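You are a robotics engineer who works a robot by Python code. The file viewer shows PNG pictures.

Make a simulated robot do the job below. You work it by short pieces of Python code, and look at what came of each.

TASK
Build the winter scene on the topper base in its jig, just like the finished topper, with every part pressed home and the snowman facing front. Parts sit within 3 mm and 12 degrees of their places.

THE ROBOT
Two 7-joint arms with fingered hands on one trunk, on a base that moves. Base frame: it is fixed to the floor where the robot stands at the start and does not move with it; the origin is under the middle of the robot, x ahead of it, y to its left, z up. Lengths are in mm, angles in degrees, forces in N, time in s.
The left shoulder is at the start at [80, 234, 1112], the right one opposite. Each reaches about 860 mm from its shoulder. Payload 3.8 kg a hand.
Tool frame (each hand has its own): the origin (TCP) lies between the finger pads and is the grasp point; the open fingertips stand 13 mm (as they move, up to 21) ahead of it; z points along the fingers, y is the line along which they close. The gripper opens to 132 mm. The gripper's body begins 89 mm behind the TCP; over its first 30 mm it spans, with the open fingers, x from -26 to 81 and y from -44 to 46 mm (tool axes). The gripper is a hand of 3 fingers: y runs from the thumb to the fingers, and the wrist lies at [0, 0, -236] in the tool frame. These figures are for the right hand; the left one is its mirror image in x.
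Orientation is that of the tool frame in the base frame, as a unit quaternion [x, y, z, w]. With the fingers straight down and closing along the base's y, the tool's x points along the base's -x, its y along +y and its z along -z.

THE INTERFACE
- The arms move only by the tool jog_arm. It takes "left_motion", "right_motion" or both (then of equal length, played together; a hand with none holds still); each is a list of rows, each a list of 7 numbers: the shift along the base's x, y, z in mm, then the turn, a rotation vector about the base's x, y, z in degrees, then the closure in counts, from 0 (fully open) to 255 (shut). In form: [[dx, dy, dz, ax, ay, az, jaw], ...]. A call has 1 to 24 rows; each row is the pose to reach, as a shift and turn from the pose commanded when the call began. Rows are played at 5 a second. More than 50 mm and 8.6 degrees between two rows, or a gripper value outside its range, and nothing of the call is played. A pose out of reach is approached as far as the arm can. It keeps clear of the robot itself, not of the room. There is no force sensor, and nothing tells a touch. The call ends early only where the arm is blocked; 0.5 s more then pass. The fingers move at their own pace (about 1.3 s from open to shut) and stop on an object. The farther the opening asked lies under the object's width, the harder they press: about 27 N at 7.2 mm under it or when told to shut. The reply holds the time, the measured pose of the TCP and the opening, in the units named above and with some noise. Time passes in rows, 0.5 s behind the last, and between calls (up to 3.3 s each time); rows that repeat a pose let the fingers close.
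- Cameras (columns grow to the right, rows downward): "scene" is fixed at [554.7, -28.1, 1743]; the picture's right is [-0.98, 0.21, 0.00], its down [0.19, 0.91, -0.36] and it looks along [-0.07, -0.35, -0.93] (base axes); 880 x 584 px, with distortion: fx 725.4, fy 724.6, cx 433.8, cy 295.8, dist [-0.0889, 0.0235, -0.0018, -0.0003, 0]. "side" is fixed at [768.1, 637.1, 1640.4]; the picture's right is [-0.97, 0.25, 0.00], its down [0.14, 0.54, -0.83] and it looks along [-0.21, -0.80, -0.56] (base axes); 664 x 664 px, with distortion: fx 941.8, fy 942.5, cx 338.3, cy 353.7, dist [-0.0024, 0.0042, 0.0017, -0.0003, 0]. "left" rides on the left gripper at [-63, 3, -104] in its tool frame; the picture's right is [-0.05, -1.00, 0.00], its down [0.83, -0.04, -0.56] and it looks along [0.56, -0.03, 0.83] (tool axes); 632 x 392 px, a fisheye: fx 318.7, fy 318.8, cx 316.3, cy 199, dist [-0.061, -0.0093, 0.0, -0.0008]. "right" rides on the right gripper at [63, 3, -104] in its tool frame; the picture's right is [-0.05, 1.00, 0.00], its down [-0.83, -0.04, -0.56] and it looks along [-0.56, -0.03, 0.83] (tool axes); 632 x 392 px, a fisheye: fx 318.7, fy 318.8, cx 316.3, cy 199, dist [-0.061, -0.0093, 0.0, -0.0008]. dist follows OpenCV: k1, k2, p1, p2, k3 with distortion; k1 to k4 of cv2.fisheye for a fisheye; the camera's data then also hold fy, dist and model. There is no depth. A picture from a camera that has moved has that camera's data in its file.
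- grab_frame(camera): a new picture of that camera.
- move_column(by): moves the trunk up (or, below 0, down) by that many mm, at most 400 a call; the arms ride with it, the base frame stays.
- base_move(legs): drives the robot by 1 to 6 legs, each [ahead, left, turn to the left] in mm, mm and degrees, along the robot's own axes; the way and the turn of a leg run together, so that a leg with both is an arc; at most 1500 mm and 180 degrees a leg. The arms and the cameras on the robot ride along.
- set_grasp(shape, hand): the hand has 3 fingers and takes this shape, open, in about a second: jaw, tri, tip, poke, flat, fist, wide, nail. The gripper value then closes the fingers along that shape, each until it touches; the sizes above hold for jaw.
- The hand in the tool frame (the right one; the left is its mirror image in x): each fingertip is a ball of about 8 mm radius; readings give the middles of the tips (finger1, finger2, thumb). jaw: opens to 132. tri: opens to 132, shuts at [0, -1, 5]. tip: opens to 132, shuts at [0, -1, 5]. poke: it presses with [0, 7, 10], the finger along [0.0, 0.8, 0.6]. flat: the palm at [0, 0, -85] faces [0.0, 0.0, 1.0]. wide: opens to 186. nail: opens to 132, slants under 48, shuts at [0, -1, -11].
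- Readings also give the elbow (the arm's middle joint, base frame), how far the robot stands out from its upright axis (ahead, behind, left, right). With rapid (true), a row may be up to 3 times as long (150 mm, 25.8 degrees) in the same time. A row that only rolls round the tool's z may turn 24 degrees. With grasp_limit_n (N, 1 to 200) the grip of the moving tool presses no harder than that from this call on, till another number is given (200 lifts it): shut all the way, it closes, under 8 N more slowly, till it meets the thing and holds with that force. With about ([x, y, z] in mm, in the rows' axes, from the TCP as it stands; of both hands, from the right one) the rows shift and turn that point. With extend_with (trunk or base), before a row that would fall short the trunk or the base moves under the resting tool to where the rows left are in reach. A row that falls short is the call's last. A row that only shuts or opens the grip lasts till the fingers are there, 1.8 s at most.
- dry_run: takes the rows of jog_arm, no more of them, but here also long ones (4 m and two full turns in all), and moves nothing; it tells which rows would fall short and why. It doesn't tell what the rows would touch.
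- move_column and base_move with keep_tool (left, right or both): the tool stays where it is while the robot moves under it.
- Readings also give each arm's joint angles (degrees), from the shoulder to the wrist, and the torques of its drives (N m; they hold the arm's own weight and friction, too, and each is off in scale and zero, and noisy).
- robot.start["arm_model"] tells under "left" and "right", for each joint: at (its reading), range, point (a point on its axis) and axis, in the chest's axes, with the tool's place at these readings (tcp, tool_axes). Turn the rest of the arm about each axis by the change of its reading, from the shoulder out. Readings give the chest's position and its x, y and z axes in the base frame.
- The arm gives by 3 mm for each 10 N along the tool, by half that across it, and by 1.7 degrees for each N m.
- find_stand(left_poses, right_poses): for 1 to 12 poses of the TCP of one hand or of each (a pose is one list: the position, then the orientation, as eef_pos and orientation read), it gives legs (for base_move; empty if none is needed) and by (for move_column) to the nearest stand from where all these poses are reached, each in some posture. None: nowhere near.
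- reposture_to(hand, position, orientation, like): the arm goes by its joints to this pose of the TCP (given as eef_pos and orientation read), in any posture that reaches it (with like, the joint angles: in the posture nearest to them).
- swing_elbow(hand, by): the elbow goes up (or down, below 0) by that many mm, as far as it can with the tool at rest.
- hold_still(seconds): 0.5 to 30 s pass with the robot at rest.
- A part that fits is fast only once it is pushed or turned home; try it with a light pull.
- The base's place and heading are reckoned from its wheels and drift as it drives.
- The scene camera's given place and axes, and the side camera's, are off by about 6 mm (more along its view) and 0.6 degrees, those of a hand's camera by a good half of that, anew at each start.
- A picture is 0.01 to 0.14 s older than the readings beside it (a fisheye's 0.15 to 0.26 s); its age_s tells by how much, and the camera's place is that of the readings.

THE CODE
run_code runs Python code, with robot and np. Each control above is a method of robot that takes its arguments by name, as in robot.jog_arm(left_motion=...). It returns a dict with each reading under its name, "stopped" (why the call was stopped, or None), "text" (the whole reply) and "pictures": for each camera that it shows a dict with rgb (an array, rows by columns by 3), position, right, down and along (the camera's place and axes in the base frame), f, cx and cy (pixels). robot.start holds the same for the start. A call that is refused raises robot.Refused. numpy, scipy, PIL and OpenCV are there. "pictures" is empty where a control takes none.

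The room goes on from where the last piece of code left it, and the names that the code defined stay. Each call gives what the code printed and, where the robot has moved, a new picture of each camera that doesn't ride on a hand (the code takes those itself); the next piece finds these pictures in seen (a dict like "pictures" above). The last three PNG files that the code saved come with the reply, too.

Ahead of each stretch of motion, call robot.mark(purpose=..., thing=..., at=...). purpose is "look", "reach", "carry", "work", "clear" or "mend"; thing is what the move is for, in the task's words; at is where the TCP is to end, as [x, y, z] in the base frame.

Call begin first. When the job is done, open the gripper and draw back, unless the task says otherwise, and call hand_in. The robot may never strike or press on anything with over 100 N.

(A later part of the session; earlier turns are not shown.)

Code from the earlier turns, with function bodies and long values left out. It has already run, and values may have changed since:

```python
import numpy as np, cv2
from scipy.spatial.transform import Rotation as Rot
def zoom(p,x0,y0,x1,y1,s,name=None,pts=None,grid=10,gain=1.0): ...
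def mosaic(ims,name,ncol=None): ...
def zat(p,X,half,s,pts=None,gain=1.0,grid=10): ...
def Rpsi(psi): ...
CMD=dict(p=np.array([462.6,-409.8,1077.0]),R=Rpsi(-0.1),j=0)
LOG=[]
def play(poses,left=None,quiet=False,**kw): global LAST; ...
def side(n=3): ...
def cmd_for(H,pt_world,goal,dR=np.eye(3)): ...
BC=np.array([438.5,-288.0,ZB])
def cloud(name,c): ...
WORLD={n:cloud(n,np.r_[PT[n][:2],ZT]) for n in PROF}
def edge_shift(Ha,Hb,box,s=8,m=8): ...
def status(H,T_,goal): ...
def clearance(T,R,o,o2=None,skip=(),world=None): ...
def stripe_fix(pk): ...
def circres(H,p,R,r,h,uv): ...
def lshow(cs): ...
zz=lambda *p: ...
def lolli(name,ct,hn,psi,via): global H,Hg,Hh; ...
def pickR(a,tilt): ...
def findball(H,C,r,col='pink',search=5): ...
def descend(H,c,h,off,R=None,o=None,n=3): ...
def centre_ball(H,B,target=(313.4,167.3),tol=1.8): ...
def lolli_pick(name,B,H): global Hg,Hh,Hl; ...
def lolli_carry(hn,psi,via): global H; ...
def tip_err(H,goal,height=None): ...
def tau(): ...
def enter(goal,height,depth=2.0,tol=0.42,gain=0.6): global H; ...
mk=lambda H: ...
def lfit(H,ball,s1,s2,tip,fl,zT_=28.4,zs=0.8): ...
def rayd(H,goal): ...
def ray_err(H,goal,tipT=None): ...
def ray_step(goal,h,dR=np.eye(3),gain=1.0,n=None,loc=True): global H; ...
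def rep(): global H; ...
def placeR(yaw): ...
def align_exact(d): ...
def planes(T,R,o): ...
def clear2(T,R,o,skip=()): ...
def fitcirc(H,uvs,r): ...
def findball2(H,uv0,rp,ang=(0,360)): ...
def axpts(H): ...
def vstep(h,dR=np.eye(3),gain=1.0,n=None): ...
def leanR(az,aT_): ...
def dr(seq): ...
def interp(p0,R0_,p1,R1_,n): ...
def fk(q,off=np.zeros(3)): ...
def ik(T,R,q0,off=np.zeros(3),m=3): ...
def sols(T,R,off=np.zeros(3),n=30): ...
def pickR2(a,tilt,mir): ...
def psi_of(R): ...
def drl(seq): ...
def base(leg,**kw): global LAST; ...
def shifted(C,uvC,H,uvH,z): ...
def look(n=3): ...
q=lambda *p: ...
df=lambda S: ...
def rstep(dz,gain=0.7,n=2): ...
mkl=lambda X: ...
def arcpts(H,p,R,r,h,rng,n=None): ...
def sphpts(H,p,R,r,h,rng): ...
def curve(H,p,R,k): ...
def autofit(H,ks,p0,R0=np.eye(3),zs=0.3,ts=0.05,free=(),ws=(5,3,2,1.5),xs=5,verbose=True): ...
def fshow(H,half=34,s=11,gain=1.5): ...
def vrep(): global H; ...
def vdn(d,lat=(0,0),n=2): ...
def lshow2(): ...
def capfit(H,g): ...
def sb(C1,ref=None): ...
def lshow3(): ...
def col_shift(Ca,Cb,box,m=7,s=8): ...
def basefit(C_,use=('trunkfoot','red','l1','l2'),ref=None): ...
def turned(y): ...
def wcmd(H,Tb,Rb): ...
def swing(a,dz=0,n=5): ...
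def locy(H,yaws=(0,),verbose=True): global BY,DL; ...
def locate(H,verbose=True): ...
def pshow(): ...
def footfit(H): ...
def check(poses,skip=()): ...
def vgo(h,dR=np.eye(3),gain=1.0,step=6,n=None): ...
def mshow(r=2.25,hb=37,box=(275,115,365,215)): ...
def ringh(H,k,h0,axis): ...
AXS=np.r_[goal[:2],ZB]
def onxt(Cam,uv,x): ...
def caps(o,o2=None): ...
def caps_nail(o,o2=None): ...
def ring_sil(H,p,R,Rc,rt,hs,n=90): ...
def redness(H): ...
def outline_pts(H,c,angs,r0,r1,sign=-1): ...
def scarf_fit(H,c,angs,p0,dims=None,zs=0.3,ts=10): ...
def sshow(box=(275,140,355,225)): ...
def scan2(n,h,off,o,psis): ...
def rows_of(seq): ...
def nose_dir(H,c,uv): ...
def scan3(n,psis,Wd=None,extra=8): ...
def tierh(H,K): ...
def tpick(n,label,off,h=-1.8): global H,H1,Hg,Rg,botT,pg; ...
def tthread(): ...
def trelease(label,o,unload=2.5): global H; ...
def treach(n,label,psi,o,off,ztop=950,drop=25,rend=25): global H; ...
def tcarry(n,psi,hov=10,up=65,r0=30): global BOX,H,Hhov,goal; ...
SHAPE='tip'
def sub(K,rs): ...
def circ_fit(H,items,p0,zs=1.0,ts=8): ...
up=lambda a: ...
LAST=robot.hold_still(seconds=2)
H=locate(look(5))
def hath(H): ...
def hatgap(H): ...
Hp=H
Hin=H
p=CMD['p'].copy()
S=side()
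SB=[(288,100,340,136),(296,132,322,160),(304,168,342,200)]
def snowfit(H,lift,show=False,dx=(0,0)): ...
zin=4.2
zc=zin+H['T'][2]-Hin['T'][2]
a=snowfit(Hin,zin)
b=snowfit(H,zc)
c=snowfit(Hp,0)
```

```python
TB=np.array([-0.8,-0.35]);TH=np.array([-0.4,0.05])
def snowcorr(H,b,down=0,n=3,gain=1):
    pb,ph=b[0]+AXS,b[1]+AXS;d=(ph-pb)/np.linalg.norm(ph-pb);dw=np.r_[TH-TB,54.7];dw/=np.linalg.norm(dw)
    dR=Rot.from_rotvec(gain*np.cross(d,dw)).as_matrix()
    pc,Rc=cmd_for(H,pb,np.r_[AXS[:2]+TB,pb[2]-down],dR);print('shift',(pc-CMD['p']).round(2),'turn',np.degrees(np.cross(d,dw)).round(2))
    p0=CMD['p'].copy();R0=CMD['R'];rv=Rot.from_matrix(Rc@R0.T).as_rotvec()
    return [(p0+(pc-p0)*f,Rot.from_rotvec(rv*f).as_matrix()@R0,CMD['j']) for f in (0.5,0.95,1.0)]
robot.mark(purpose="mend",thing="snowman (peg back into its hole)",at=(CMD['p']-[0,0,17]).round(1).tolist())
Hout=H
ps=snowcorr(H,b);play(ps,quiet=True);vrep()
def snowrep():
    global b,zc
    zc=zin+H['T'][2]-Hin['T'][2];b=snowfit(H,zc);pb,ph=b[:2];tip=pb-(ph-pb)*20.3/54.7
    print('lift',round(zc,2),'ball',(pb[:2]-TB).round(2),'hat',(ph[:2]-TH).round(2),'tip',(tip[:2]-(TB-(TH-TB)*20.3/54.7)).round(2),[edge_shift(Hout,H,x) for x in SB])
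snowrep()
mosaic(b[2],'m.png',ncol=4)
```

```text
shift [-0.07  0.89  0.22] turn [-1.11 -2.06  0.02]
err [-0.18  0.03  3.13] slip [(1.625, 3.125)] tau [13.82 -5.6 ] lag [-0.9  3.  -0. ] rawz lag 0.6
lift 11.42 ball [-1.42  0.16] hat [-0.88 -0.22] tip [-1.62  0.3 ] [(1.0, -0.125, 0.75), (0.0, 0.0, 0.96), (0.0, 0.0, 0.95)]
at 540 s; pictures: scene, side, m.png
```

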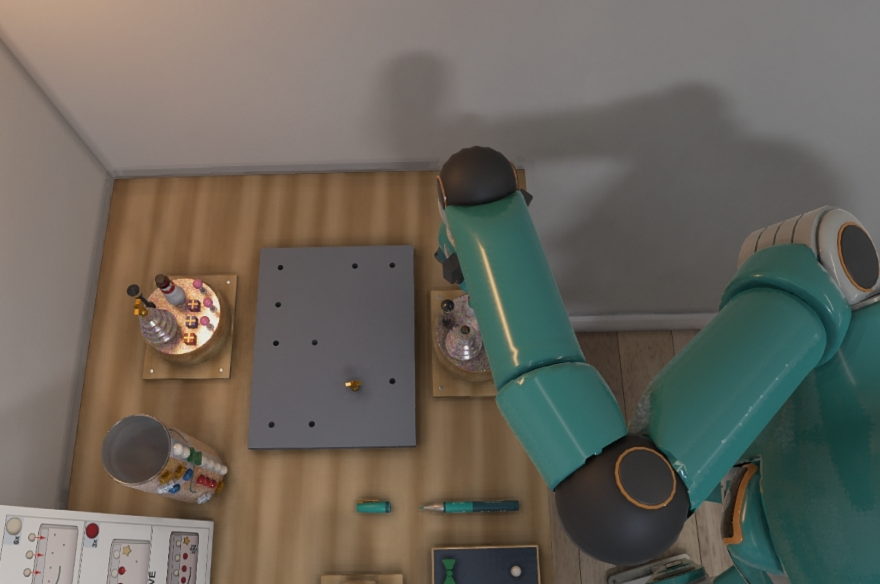

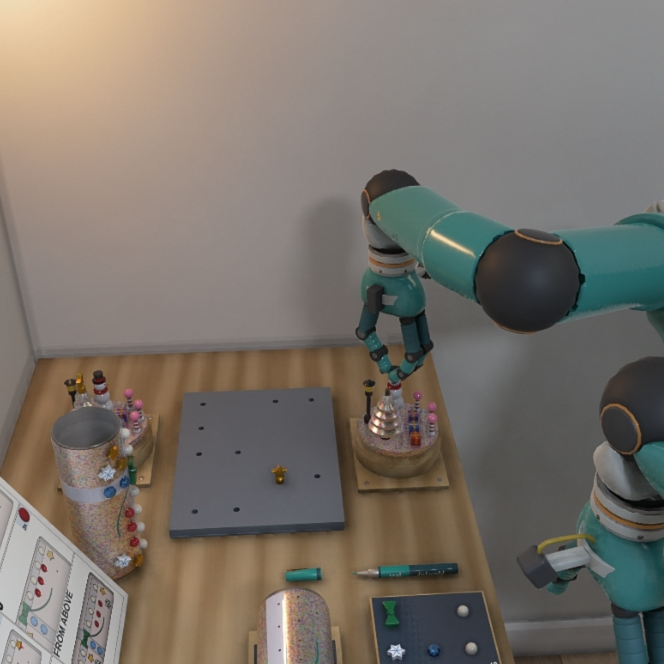

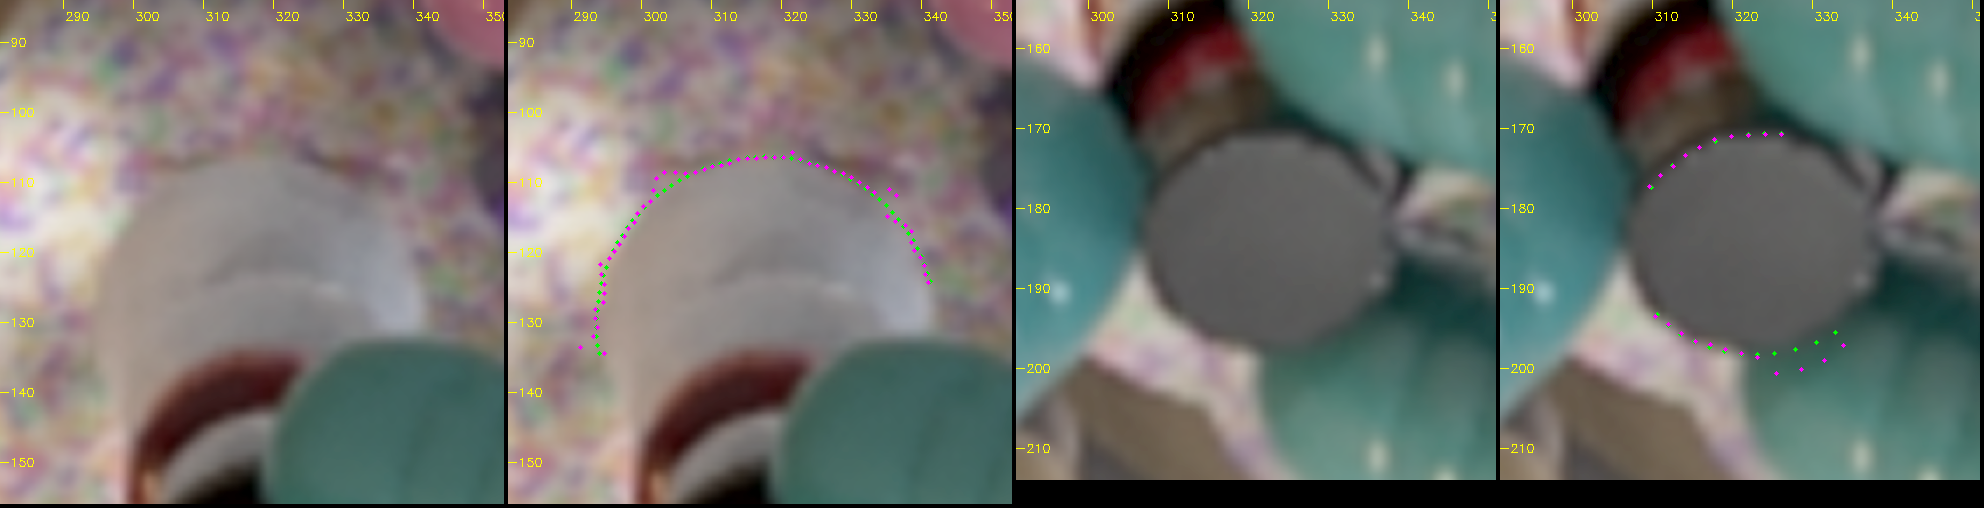

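```python
p0=CMD['p'].copy();R0=CMD['R'];dR=Rot.from_rotvec(np.radians([-0.25,-0.3,0])).as_matrix()
d=np.array([0.85,0.1,-2.2])
play([(p0+d*f,Rot.from_rotvec(np.radians([-0.25,-0.3,0])*min(1,f*1.5)).as_matrix()@R0,CMD['j']) for f in (0.6,0.97,1.0)],quiet=True);vrep();snowrep()
mosaic(b[2],'m.png',ncol=4)
```

```text
err [0.47 0.26 1.49] slip [(1.25, 3.25)] tau [12.72 -5.3 ] lag [-1.3  3.2  0.5] rawz lag 0.0
lift 9.8 ball [-0.38  0.2 ] hat [-0.36  0.06] tip [-0.39  0.25] [(0.875, -0.125, 0.74), (0.0, 0.0, 0.96), (-0.125, 0.0, 0.93)]
at 540 s; pictures: scene, side, m.png
```

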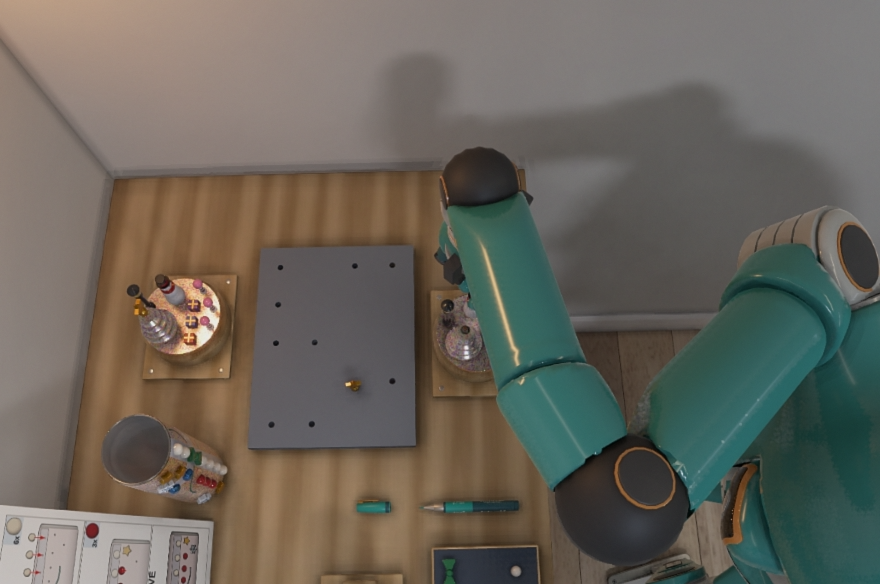

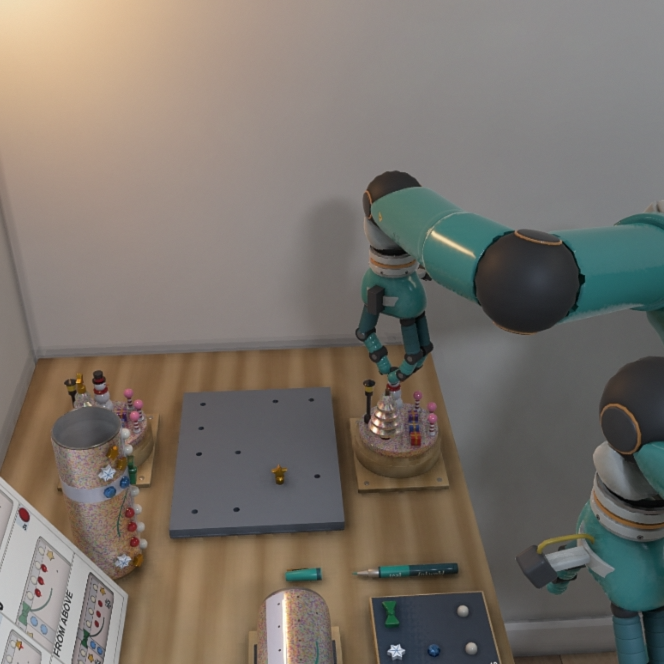

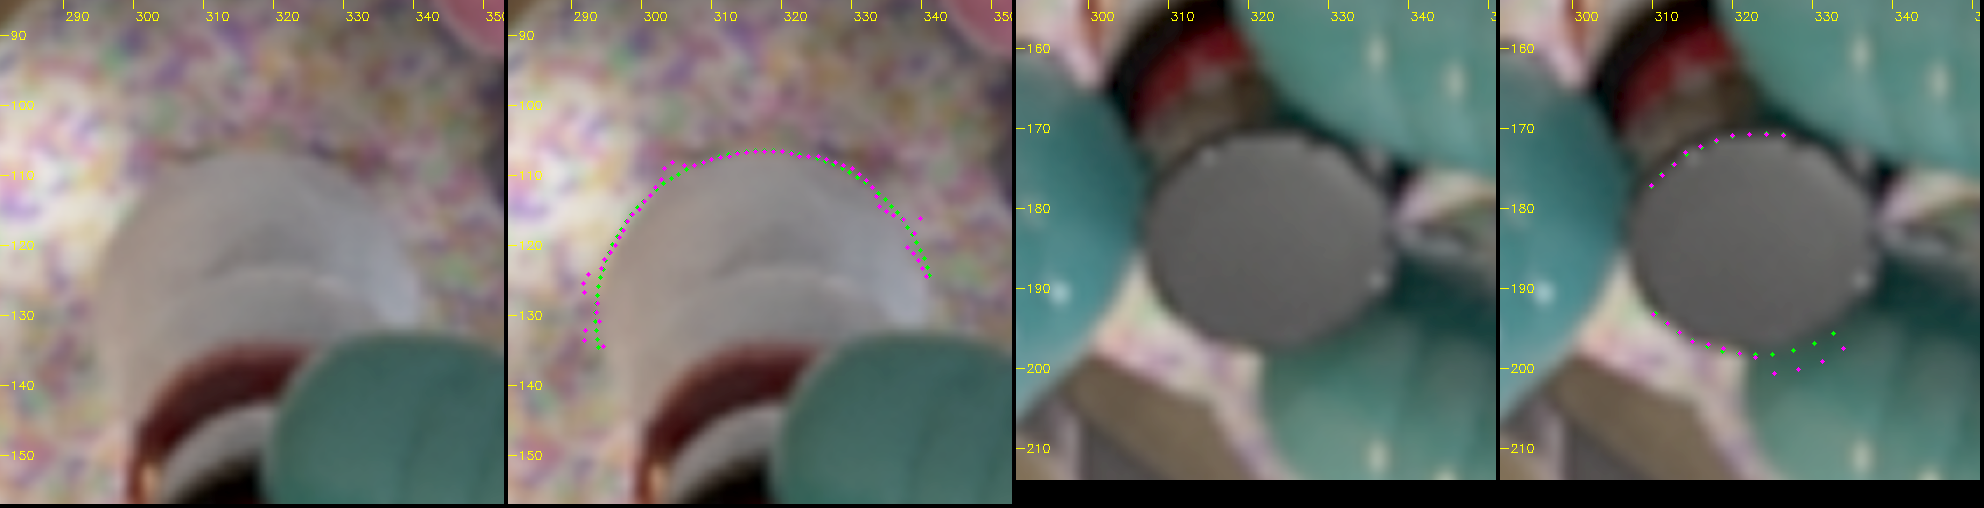

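```python
def sdn(d,lat=(0,0),fs=(0.55,0.97,1.0)):
    p0=CMD['p'].copy();play([(p0+np.r_[np.array(lat)*min(1,f*2),-d*f],CMD['R'],CMD['j']) for f in fs],quiet=True);vrep();snowrep();print(LAST['right_fingertips'],CMD['p'].round(1))
sdn(4.3,(0.35,-0.25))
mosaic(b[2],'m.png',ncol=4)
```

```text
err [ 1.49  0.15 -2.94] slip [(1.25, 3.25)] tau [13.51 -5.37] lag [-0.6  3.4  0.4] rawz lag 0.5
lift 5.37 ball [0.38 0.27] hat [ 0.7  -0.06] tip [0.26 0.39] [(1.0, -0.125, 0.75), (0.0, 0.0, 0.96), (0.0, 0.0, 0.94)]
[[11.9, 10.9, 4.9], [-12.3, 11.0, 5.0], [-0.3, -11.0, 2.8]] [ 445.2 -327.3  919.4]
at 541 s; pictures: scene, side, m.png
```

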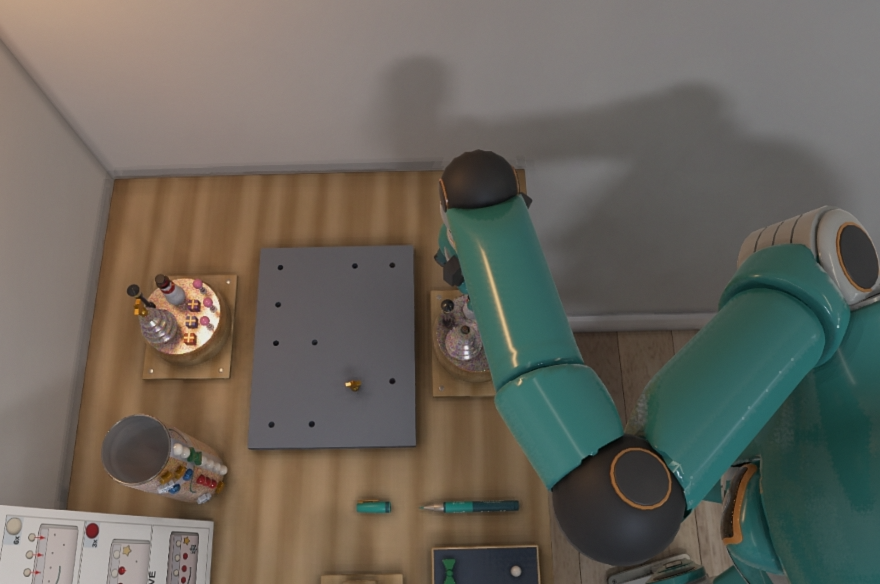

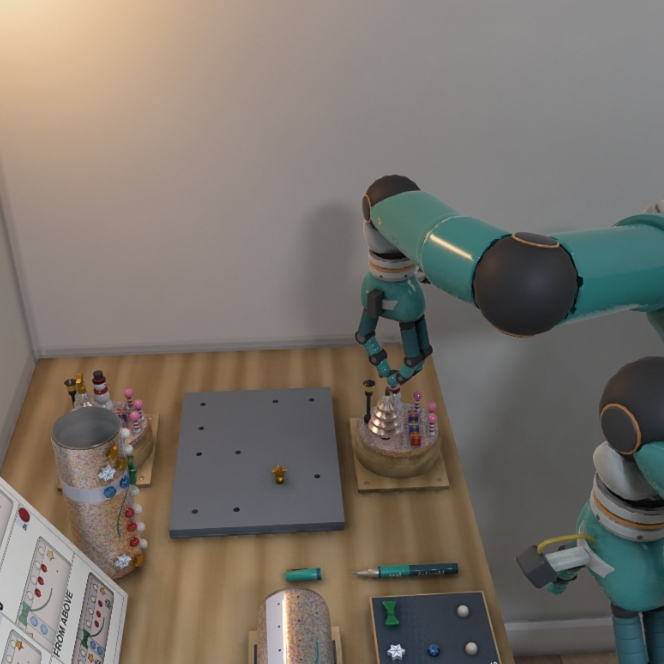

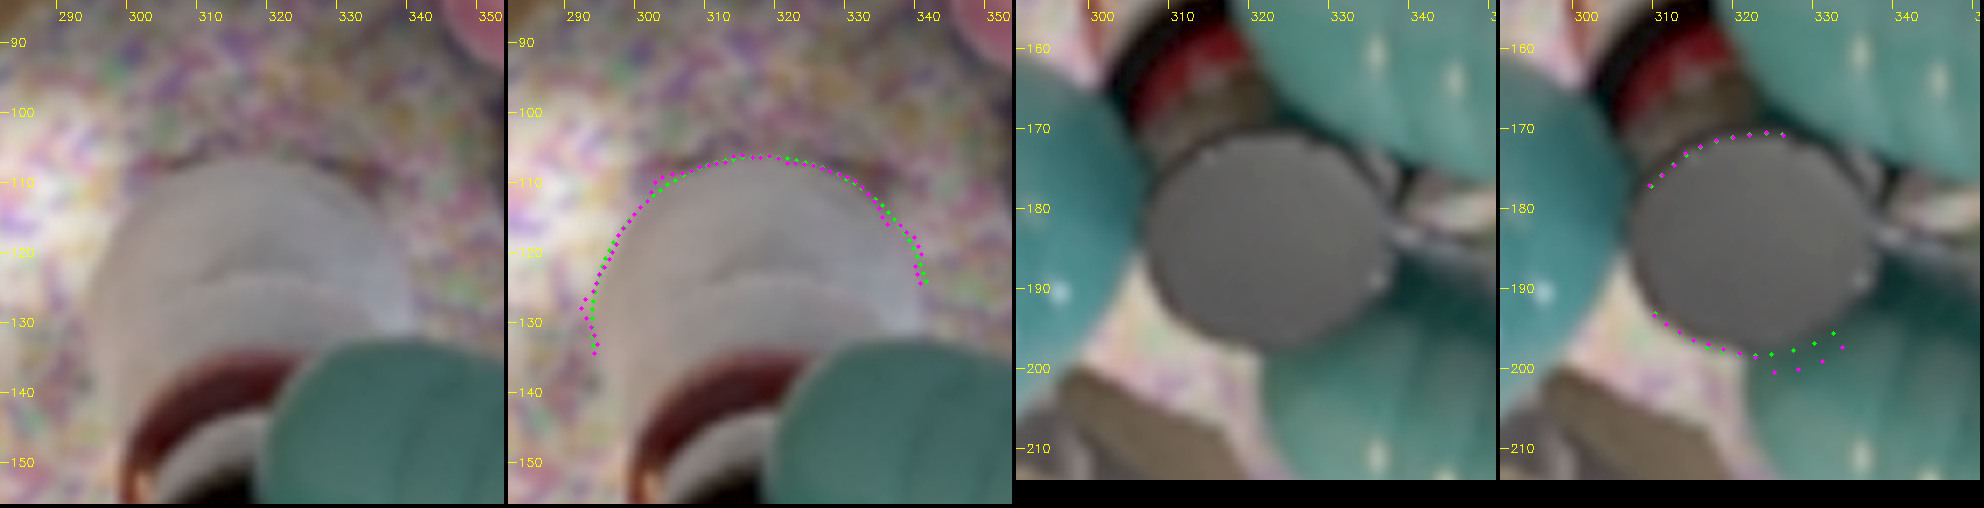

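```python
sdn(5.4,(-0.75,0.0))
S=side()
mosaic(b[2][:1]+[zoom(H,275,110,365,210,5,gain=1.4),zat(S,AXS+[0,0,42],38,7,gain=1.3)],'m.png',ncol=4)
```

```text
err [ 1.49  0.11 -7.04] slip [(1.125, 3.875)] tau [11.88 -4.7 ] lag [0.2 3.3 1.7] rawz lag 0.9
lift 1.27 ball [0.43 0.22] hat [ 0.85 -0.01] tip [0.28 0.3 ] [(1.0, 0.0, 0.76), (0.125, 0.125, 0.94), (-0.125, 0.375, 0.91)]
[[11.9, 10.9, 4.9], [-12.3, 10.4, 5.5], [-0.3, -11.0, 2.8]] [ 444.5 -327.3  914. ]
at 542 s; pictures: scene, side, m.png
```

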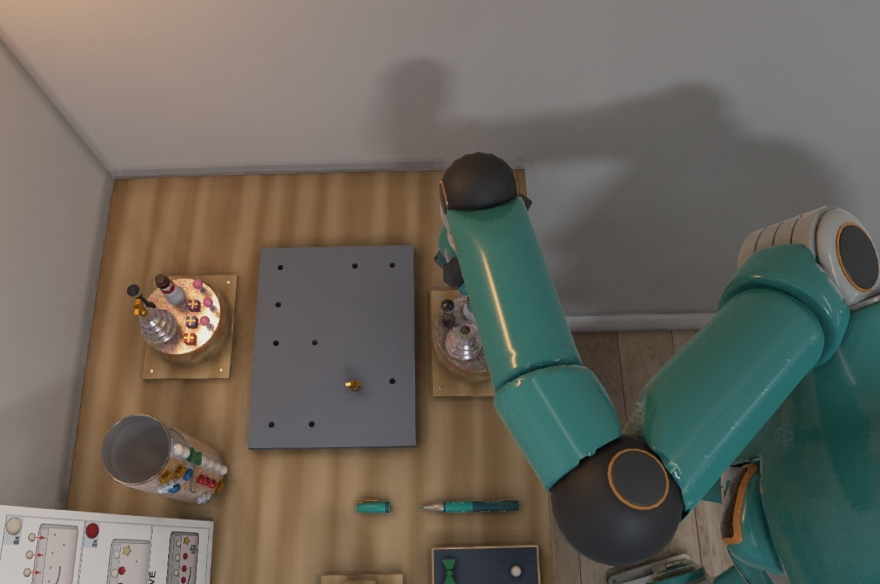

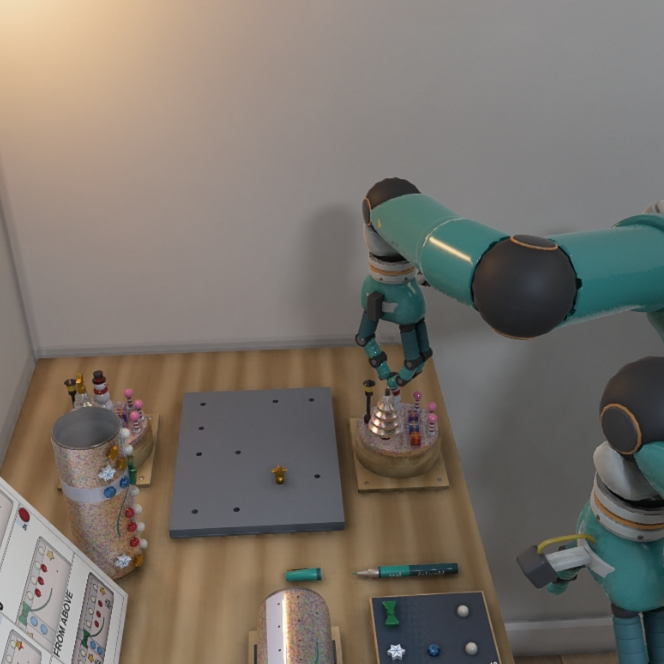

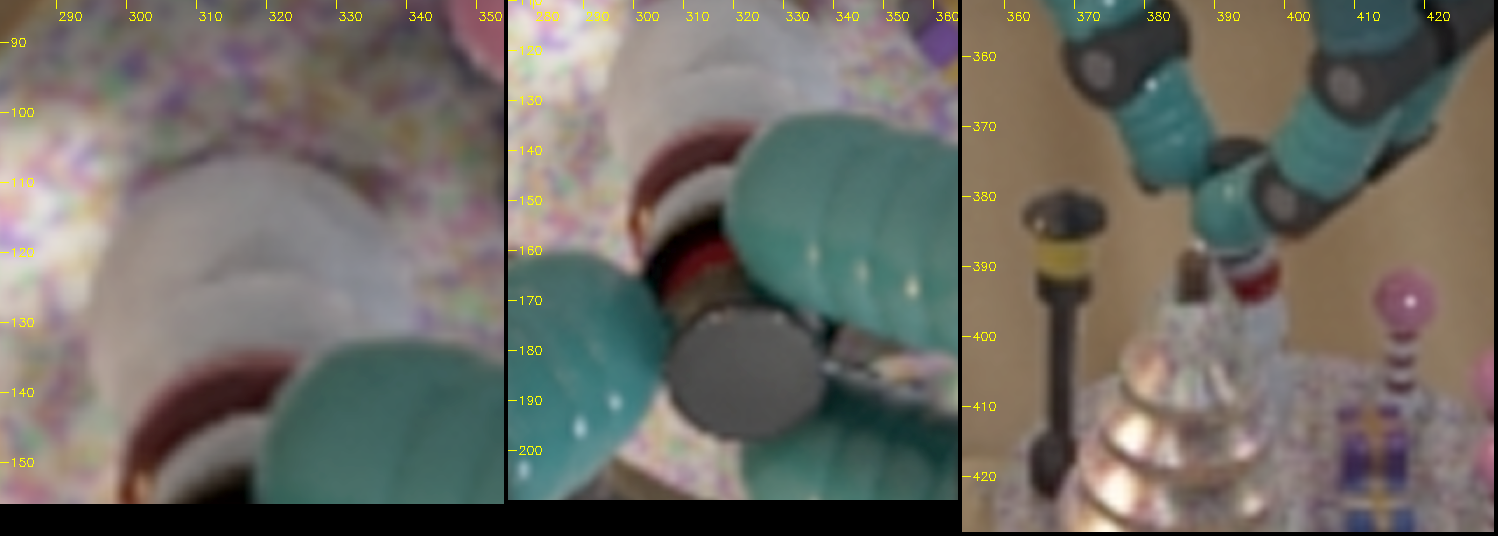

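```python
sdn(3.6,(-0.75,0.1),fs=(0.3,0.7,0.98,1.0))
S=side()
mosaic(b[2][:1]+[zoom(H,275,110,365,210,5,gain=1.4),zat(S,AXS+[0,0,42],38,7,gain=1.3)],'m.png',ncol=4)
```

```text
err [ 0.43  0.49 -9.09] slip [(0.125, 5.25)] tau [10.62 -2.98] lag [-0.1  3.6  3.3] rawz lag 3.5
lift -0.77 ball [0.65 0.47] hat [0.62 0.44] tip [0.66 0.48] [(-0.875, 1.125, 0.72), (-1.125, 1.75, 0.92), (-1.125, 2.0, 0.84)]
[[12.3, 10.0, 3.9], [-11.7, 9.8, 4.1], [-0.2, -12.1, 3.4]] [ 443.7 -327.2  910.4]
at 543 s; pictures: scene, side, m.png
```

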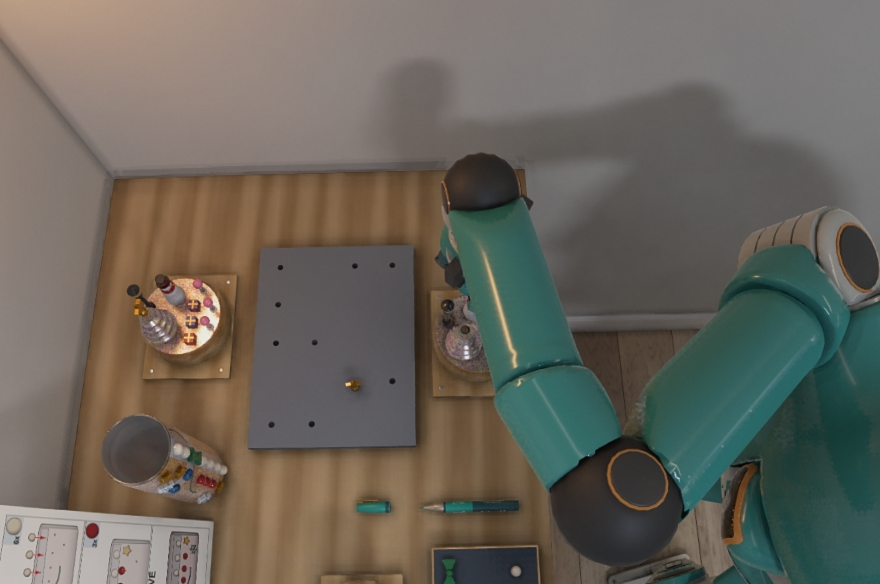

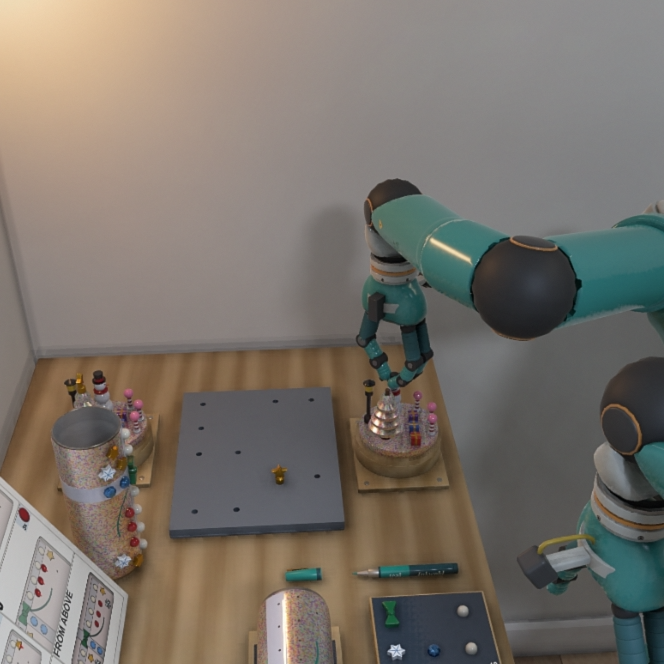

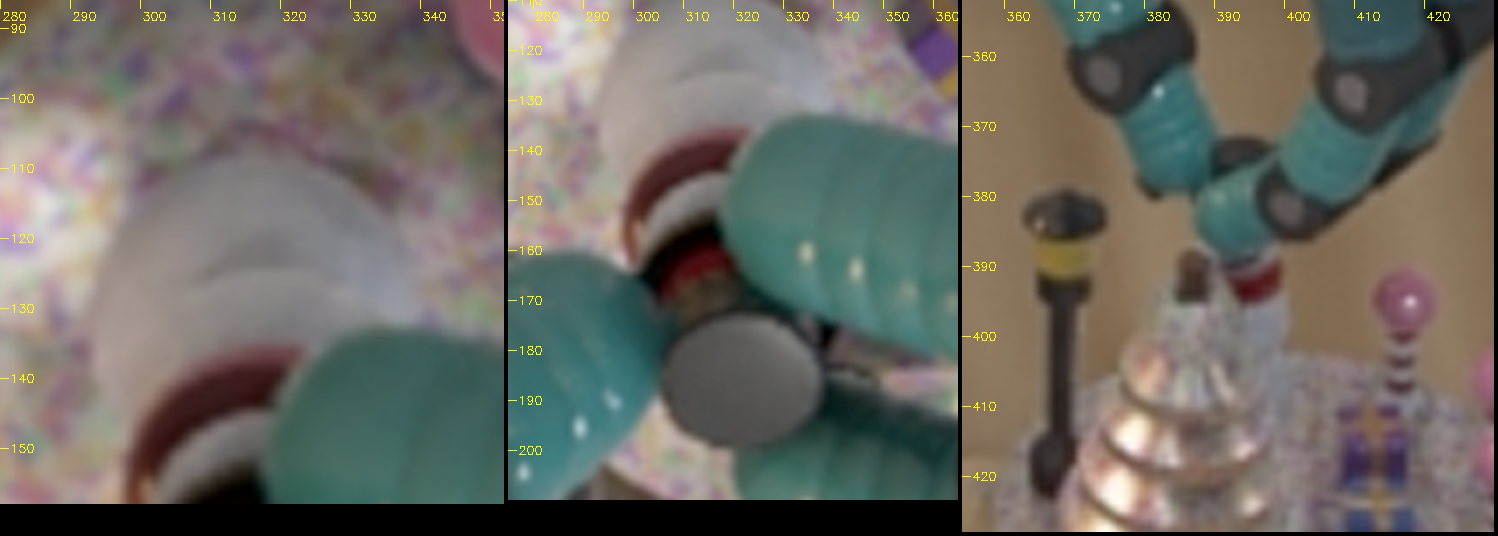

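```python
Hp2=H;Sp2=S
robot.mark(purpose="work",thing="snowman (light pull)",at=(CMD['p']+[0,0,7.5]).round(1).tolist())
sdn(-7.6,(0.2,0),fs=(0.35,0.7,0.95,0.99,1.0))
S=side()
mosaic([zoom(Hp2,275,95,365,210,5,gain=1.4),zoom(H,275,95,365,210,5,gain=1.4),zat(Sp2,AXS+[0,0,32],42,6,gain=1.3),zat(S,AXS+[0,0,32],42,6,gain=1.3)],'m.png',ncol=4)
for nm,bx in dict(scarf=(390,389,402,398),lolli=(410,388,424,402),lamp=(360,376,376,394),tier=(372,405,398,424),rim=(360,440,440,470)).items(): print(nm,edge_shift(Sp2,S,bx,m=4))
```

```text
err [ 0.    0.57 -5.85] slip [(1.125, 3.5)] tau [13.61 -5.3 ] lag [-0.8  3.7 -1.1] rawz lag -0.4
lift 2.47 ball [-0.34  0.38] hat [-0.77  0.34] tip [-0.19  0.39] [(-0.125, 0.125, 0.77), (-0.125, 0.0, 0.94), (-0.125, 0.0, 0.89)]
[[11.6, 10.9, 5.4], [-12.1, 10.0, 4.4], [-0.1, -11.2, 2.9]] [ 443.9 -327.2  918. ]
scarf (0.25, -0.75, 0.71)
lolli (0.0, 0.0, 0.95)
lamp (0.0, 0.0, 0.99)
tier (0.0, 0.0, 0.97)
rim (0.0, 0.0, 0.94)
at 544 s; pictures: scene, side, m.png
```

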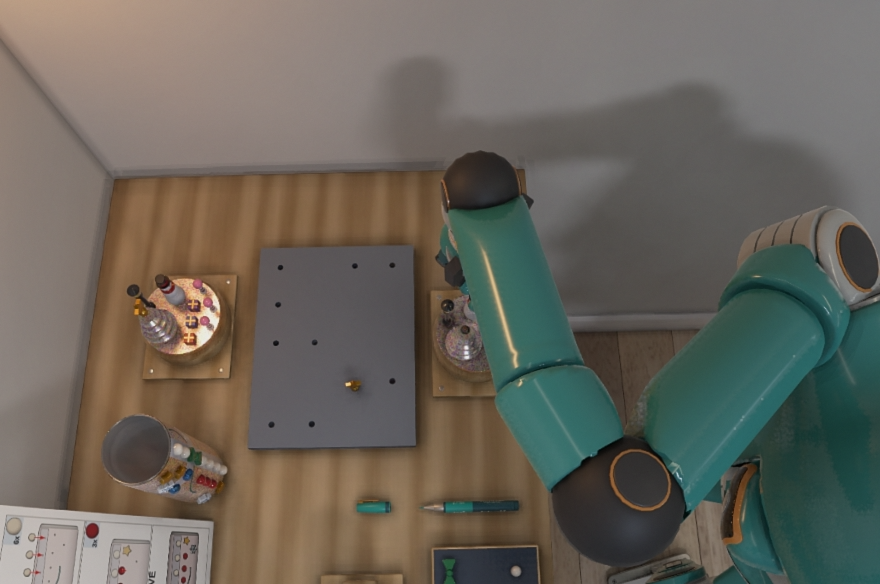

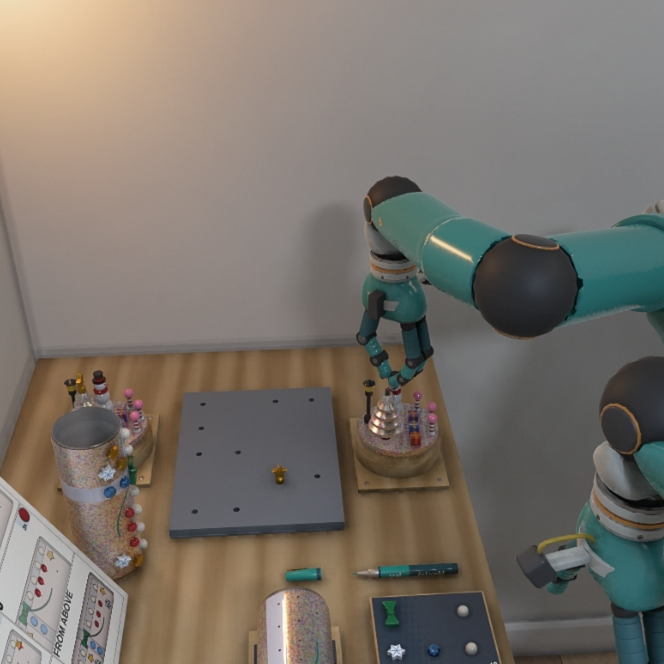

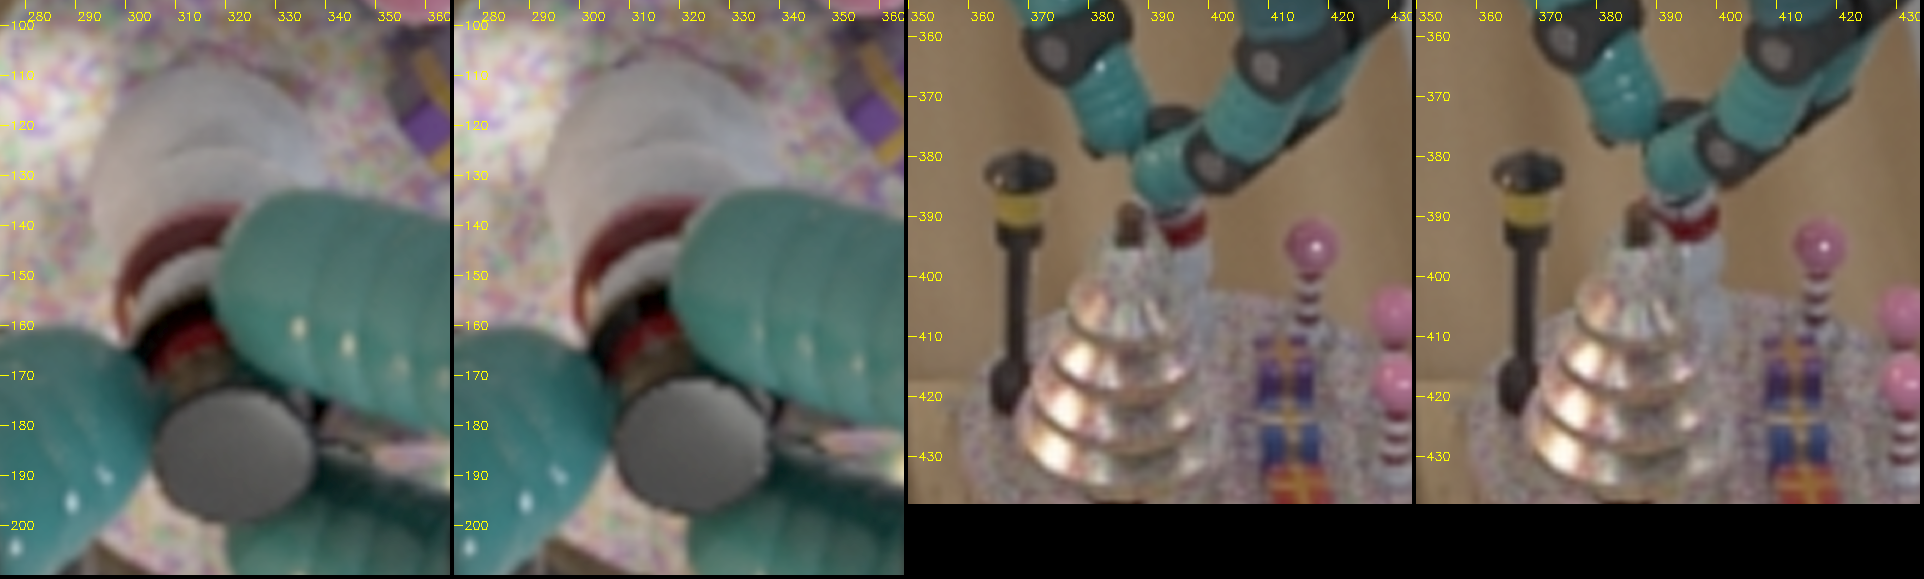

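```python
print(list(WORLD));print({k:(v.mean(0)-AXS).round(1).tolist() for k,v in WORLD.items() if k!='tumbler'})
for i in range(46,60):
    c,r=LOG[i];print(i,c['p'].round(1),round(psi_of(c['R']),1),round(float(c['j'])),r['right_shape'],r['right_opening'],r['right_fingertips'])
print(SHAPE)
```

```text
['purple', 'star', 'blue', 'red', 'trunk', 'tumbler', 'sball', 'post', 'lA', 'lC', 'lB', 'lhead', 'mid', 'scarf', 'head', 'T1', 'T2', 'T3', 'T4', 'T5']
{'purple': [-23.4, 18.7, 6.1], 'star': [168.9, 57.8, -18.5], 'blue': [-17.6, 41.4, 6.1], 'red': [-13.3, 63.9, 6.1], 'trunk': [21.5, 43.1, 28.3], 'sball': [-0.1, 0.4, 18.3], 'post': [35.8, 6.5, 19.9], 'lA': [-35.4, -2.0, 18.7], 'lC': [-46.2, 26.5, 18.7], 'lB': [-39.8, 50.3, 18.7], 'lhead': [35.8, 6.5, 58.5], 'mid': [-0.1, 0.4, 29.5], 'scarf': [-0.1, 0.4, 41.1], 'head': [0.0, -0.0, 47.3], 'T1': [21.5, 43.1, 21.8], 'T2': [21.5, 43.1, 32.9], 'T3': [21.5, 43.1, 43.5], 'T4': [21.5, 43.1, 54.3], 'T5': [21.5, 43.1, 65.3]}
46 [ 466.1 -282.4  860.6] -35 255 tip 3.1 [[11.6, 12.3, 4.6], [-12.4, 2.7, 2.8], [-0.1, -9.5, 4.4]]
47 [ 466.1 -282.4  866.9] -35 255 tip 2.6 [[12.0, 13.2, 6.2], [-12.4, 2.7, 2.8], [-0.1, -9.5, 4.4]]
48 [ 466.1 -282.4  876.2] -35 212 tip 22.8 [[11.9, 20.0, 5.8], [-11.7, 18.8, 5.2], [0.3, -19.8, 4.1]]
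49 [ 722.8 -235.7  850.6] -75 185 tip 36.4 [[11.6, 25.9, 4.7], [-12.6, 25.8, 5.2], [0.5, -27.1, 4.4]]
50 [ 723.1 -235.5  831.8] -75 185 tip 36.4 [[11.6, 25.9, 4.7], [-12.6, 25.8, 5.2], [0.5, -27.1, 4.4]]
51 [ 723.1 -235.5  831.8] -75 255 tip 17.9 [[11.6, 16.5, 4.9], [-12.0, 17.2, 5.2], [-0.5, -17.4, 3.8]]
52 [ 439.2 -321.1  901.3] -75 255 tip 17.2 [[11.6, 16.0, 5.3], [-11.9, 17.3, 5.7], [-0.5, -17.4, 3.8]]
53 [ 441.6 -320.4  877. ] -75 255 tip 17.2 [[11.6, 16.0, 5.3], [-11.9, 17.3, 5.7], [-0.5, -17.4, 3.8]]
54 [ 440.8 -320.2  872. ] -75 255 tip 17.2 [[11.6, 16.0, 5.3], [-11.9, 17.3, 5.7], [-0.5, -17.4, 3.8]]
55 [ 441.  -319.9  869. ] -75 255 tip 17.2 [[11.6, 16.0, 5.3], [-11.9, 17.3, 5.7], [-0.5, -17.4, 3.8]]
56 [ 441.  -319.9  861.2] -75 255 tip 17.2 [[11.6, 16.0, 5.3], [-12.2, 16.9, 4.7], [-0.5, -17.4, 3.8]]
57 [ 441.  -319.9  867.5] -75 255 tip 16.9 [[12.5, 17.3, 4.9], [-11.7, 16.6, 5.6], [-0.5, -17.4, 3.8]]
58 [ 441.  -319.9  879.1] -75 191 tip 31.0 [[12.3, 25.2, 5.6], [-12.5, 25.1, 5.6], [0.2, -24.9, 4.1]]
59 [ 709.7 -341.6  844.6] 33 212 tip 22.0 [[12.1, 18.9, 6.1], [-12.3, 19.0, 4.5], [0.0, -19.6, 4.4]]
tip
at 544 s; pictures: none, as the robot has not moved
```

```python
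WORLD['hat']=cloud('hat',AXS+[0,0,54.1])
SN=('sball','mid','scarf','head','hat')
def scan(h,o,psis,shape,leans=((0,0),)):
    global SHAPE
    sv=SHAPE;SHAPE=shape;out=[]
    for ps_ in psis:
        for lx,ly in leans:
            R=Rpsi(ps_)@Rot.from_rotvec(np.radians([lx,ly,0])).as_matrix()
            Pc=AXS+[0,0,h];T=Pc-R@[0,0,4.5]
            c=min((clearance(T+[0,0,dz],R,o,skip=SN) for dz in(0,8,16,26,38)),key=lambda x:x[0])
            out.append((c[0],ps_,lx,ly,c[1]))
    SHAPE=sv;return sorted(out,reverse=True)
L=[(a,b) for a in(-10,0,10) for b in(-20,-10,0,10,20)]
o1=scan(13,23,range(-150,181,10),'tip');print(o1[:8])
o2=scan(13,23,[x[1] for x in o1[:8]],'tip',L);print(o2[:12])
```

```text
[(-1.8, -150, 0, 0, 'purple'), (-2.1, 50, 0, 0, 'lA'), (-3.4, 40, 0, 0, 'purple'), (-4.1, -140, 0, 0, 'purple'), (-5.5, 180, 0, 0, 'T2'), (-5.9, -130, 0, 0, 'purple'), (-6.4, 30, 0, 0, 'purple'), (-6.8, 130, 0, 0, 'T2')]
[(0.4, 180, 10, 20, 'T1'), (0.2, 50, -10, 20, 'purple'), (0.1, -150, 10, -20, 'purple'), (-0.1, -150, 10, -10, 'purple'), (-0.3, 180, 10, 10, 'T1'), (-0.3, 50, -10, 10, 'lA'), (-0.3, 40, -10, 10, 'purple'), (-0.3, -150, 10, 0, 'purple'), (-0.5, -150, 10, 10, 'purple'), (-0.7, -150, 10, 20, 'purple'), (-1.1, 180, 10, 0, 'T2'), (-1.1, 180, 0, 20, 'T1')]
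at 544 s; pictures: none, as the robot has not moved
```

```python
robot.mark(purpose="mend",thing="snowman (lift clear, back over its hole)",at=(CMD['p']+[0.4,0,8.2]).round(1).tolist())
p0=CMD['p'].copy()
dz=[2,6,12,19,25,28,28,25,19,13,9.4,8.3,8.2]
play([(p0+[0.4*min(1,i/6),-0.2*min(1,i/6),d],CMD['R'],CMD['j']) for i,d in enumerate(dz)],quiet=True);vrep();snowrep();print(LAST['right_fingertips'],CMD['p'].round(1))
S=side()
mosaic(b[2][1:2]+[zoom(H,275,95,365,210,5,gain=1.4),zat(S,AXS+[0,0,42],38,7,gain=1.3)],'m.png',ncol=4)
```

```text
err [-0.08  0.87  2.48] slip [(1.125, 3.625)] tau [13.58 -5.4 ] lag [-1.2  4.2 -1. ] rawz lag -0.3
lift 10.79 ball [-0.99  0.79] hat [-0.78  0.67] tip [-1.07  0.83] [(0.875, -0.125, 0.74), (0.0, 0.0, 0.95), (-0.25, 0.125, 0.92)]
[[11.6, 10.9, 5.4], [-12.8, 12.0, 5.1], [-0.1, -11.2, 2.9]] [ 444.3 -327.4  926.2]
at 547 s; pictures: scene, side, m.png
```

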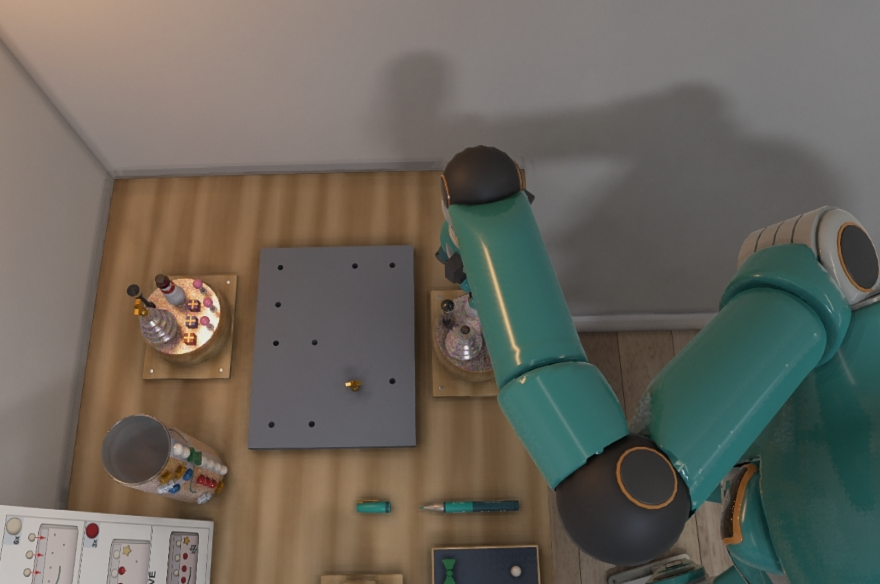

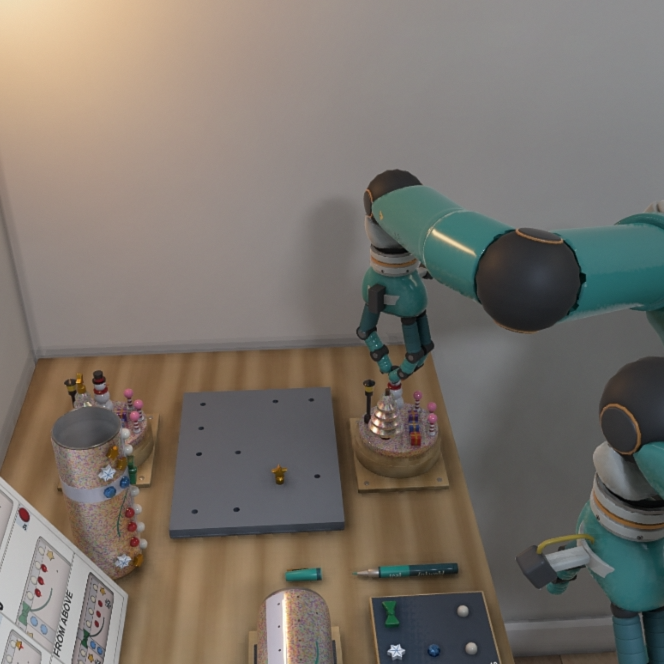

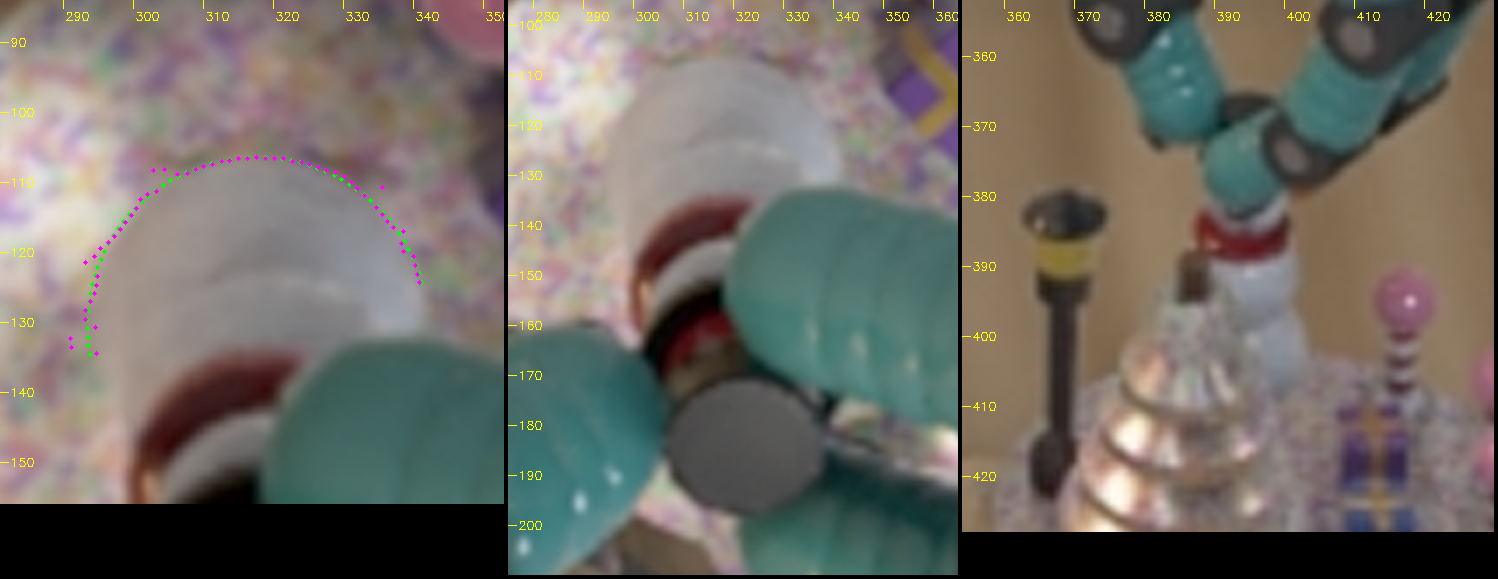

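```python
robot.mark(purpose="mend",thing="snowman (peg back into its hole)",at=[444.6,-327.5,911])
sdn(2.0,(0.65,-0.35))
```

```text
err [ 0.75 -0.42  1.94] slip [(1.125, 3.5)] tau [13.11 -4.91] lag [-1.1  3.2  0.5] rawz lag -0.1
lift 10.26 ball [-0.3  -0.34] hat [-0.   -0.63] tip [-0.41 -0.23] [(1.0, -0.125, 0.74), (0.0, 0.0, 0.95), (-0.25, 0.125, 0.92)]
[[11.6, 10.9, 5.4], [-12.8, 12.0, 5.1], [-0.1, -11.2, 2.9]] [ 445.  -327.8  924.2]
at 547 s; pictures: scene, side
```

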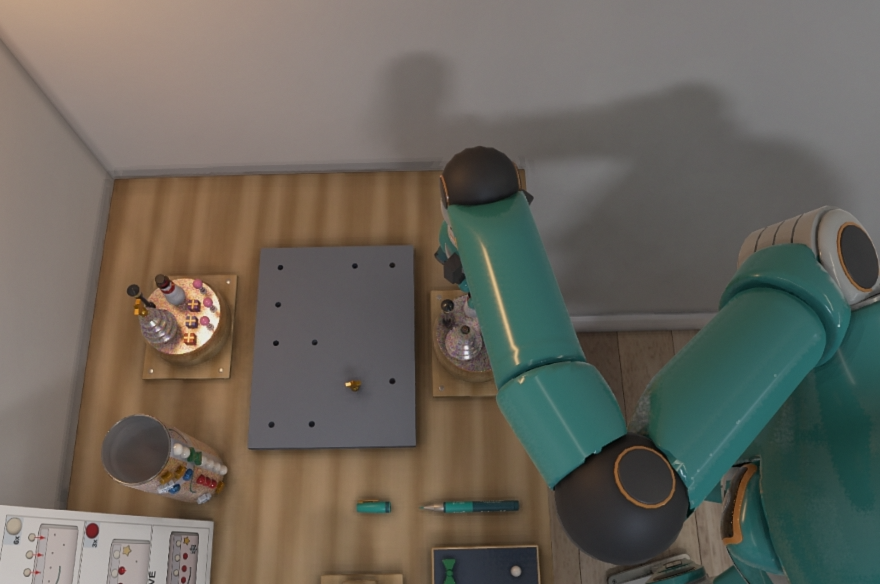

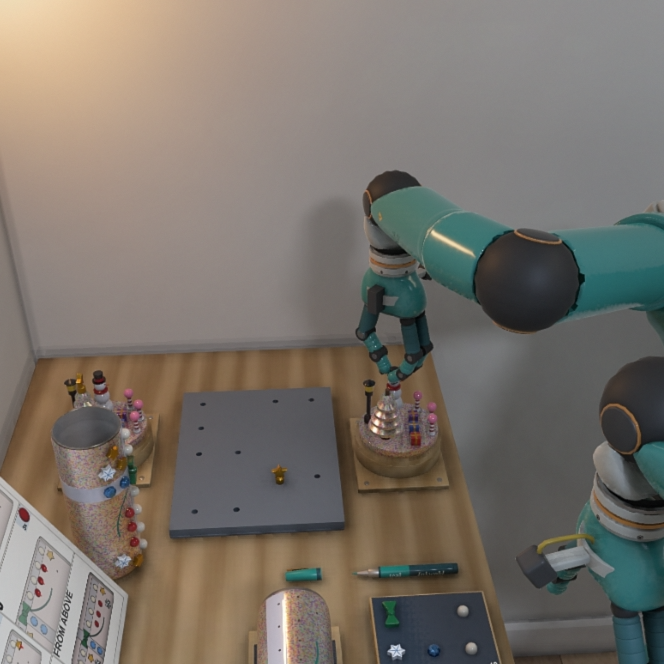

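```python
sdn(5.5,(0.05,0.35))
def sh(S):
    # height of hat top and scarf in the side picture against the pressed state
    print('side',{nm:edge_shift(Sp2,S,bx,m=8)[:2] for nm,bx in dict(hat=(389,368,398,374),scarf=(391,392,401,398),lolli=(410,388,424,402)).items()})
S=side();sh(S)
```

```text
err [ 0.89  0.6  -4.52] slip [(1.125, 3.625)] tau [13.44 -5.58] lag [-1.   3.9 -0.5] rawz lag -0.9
lift 3.8 ball [-0.12  0.52] hat [0.13 0.43] tip [-0.21  0.55] [(1.0, -0.125, 0.75), (0.0, 0.0, 0.95), (-0.125, 0.125, 0.93)]
[[11.6, 10.9, 5.4], [-12.8, 12.0, 5.1], [-0.1, -11.2, 2.9]] [ 445.  -327.4  918.7]
side {'hat': (-0.125, -1.5), 'scarf': (-0.375, -1.0), 'lolli': (0.0, 0.0)}
at 548 s; pictures: scene, side
```

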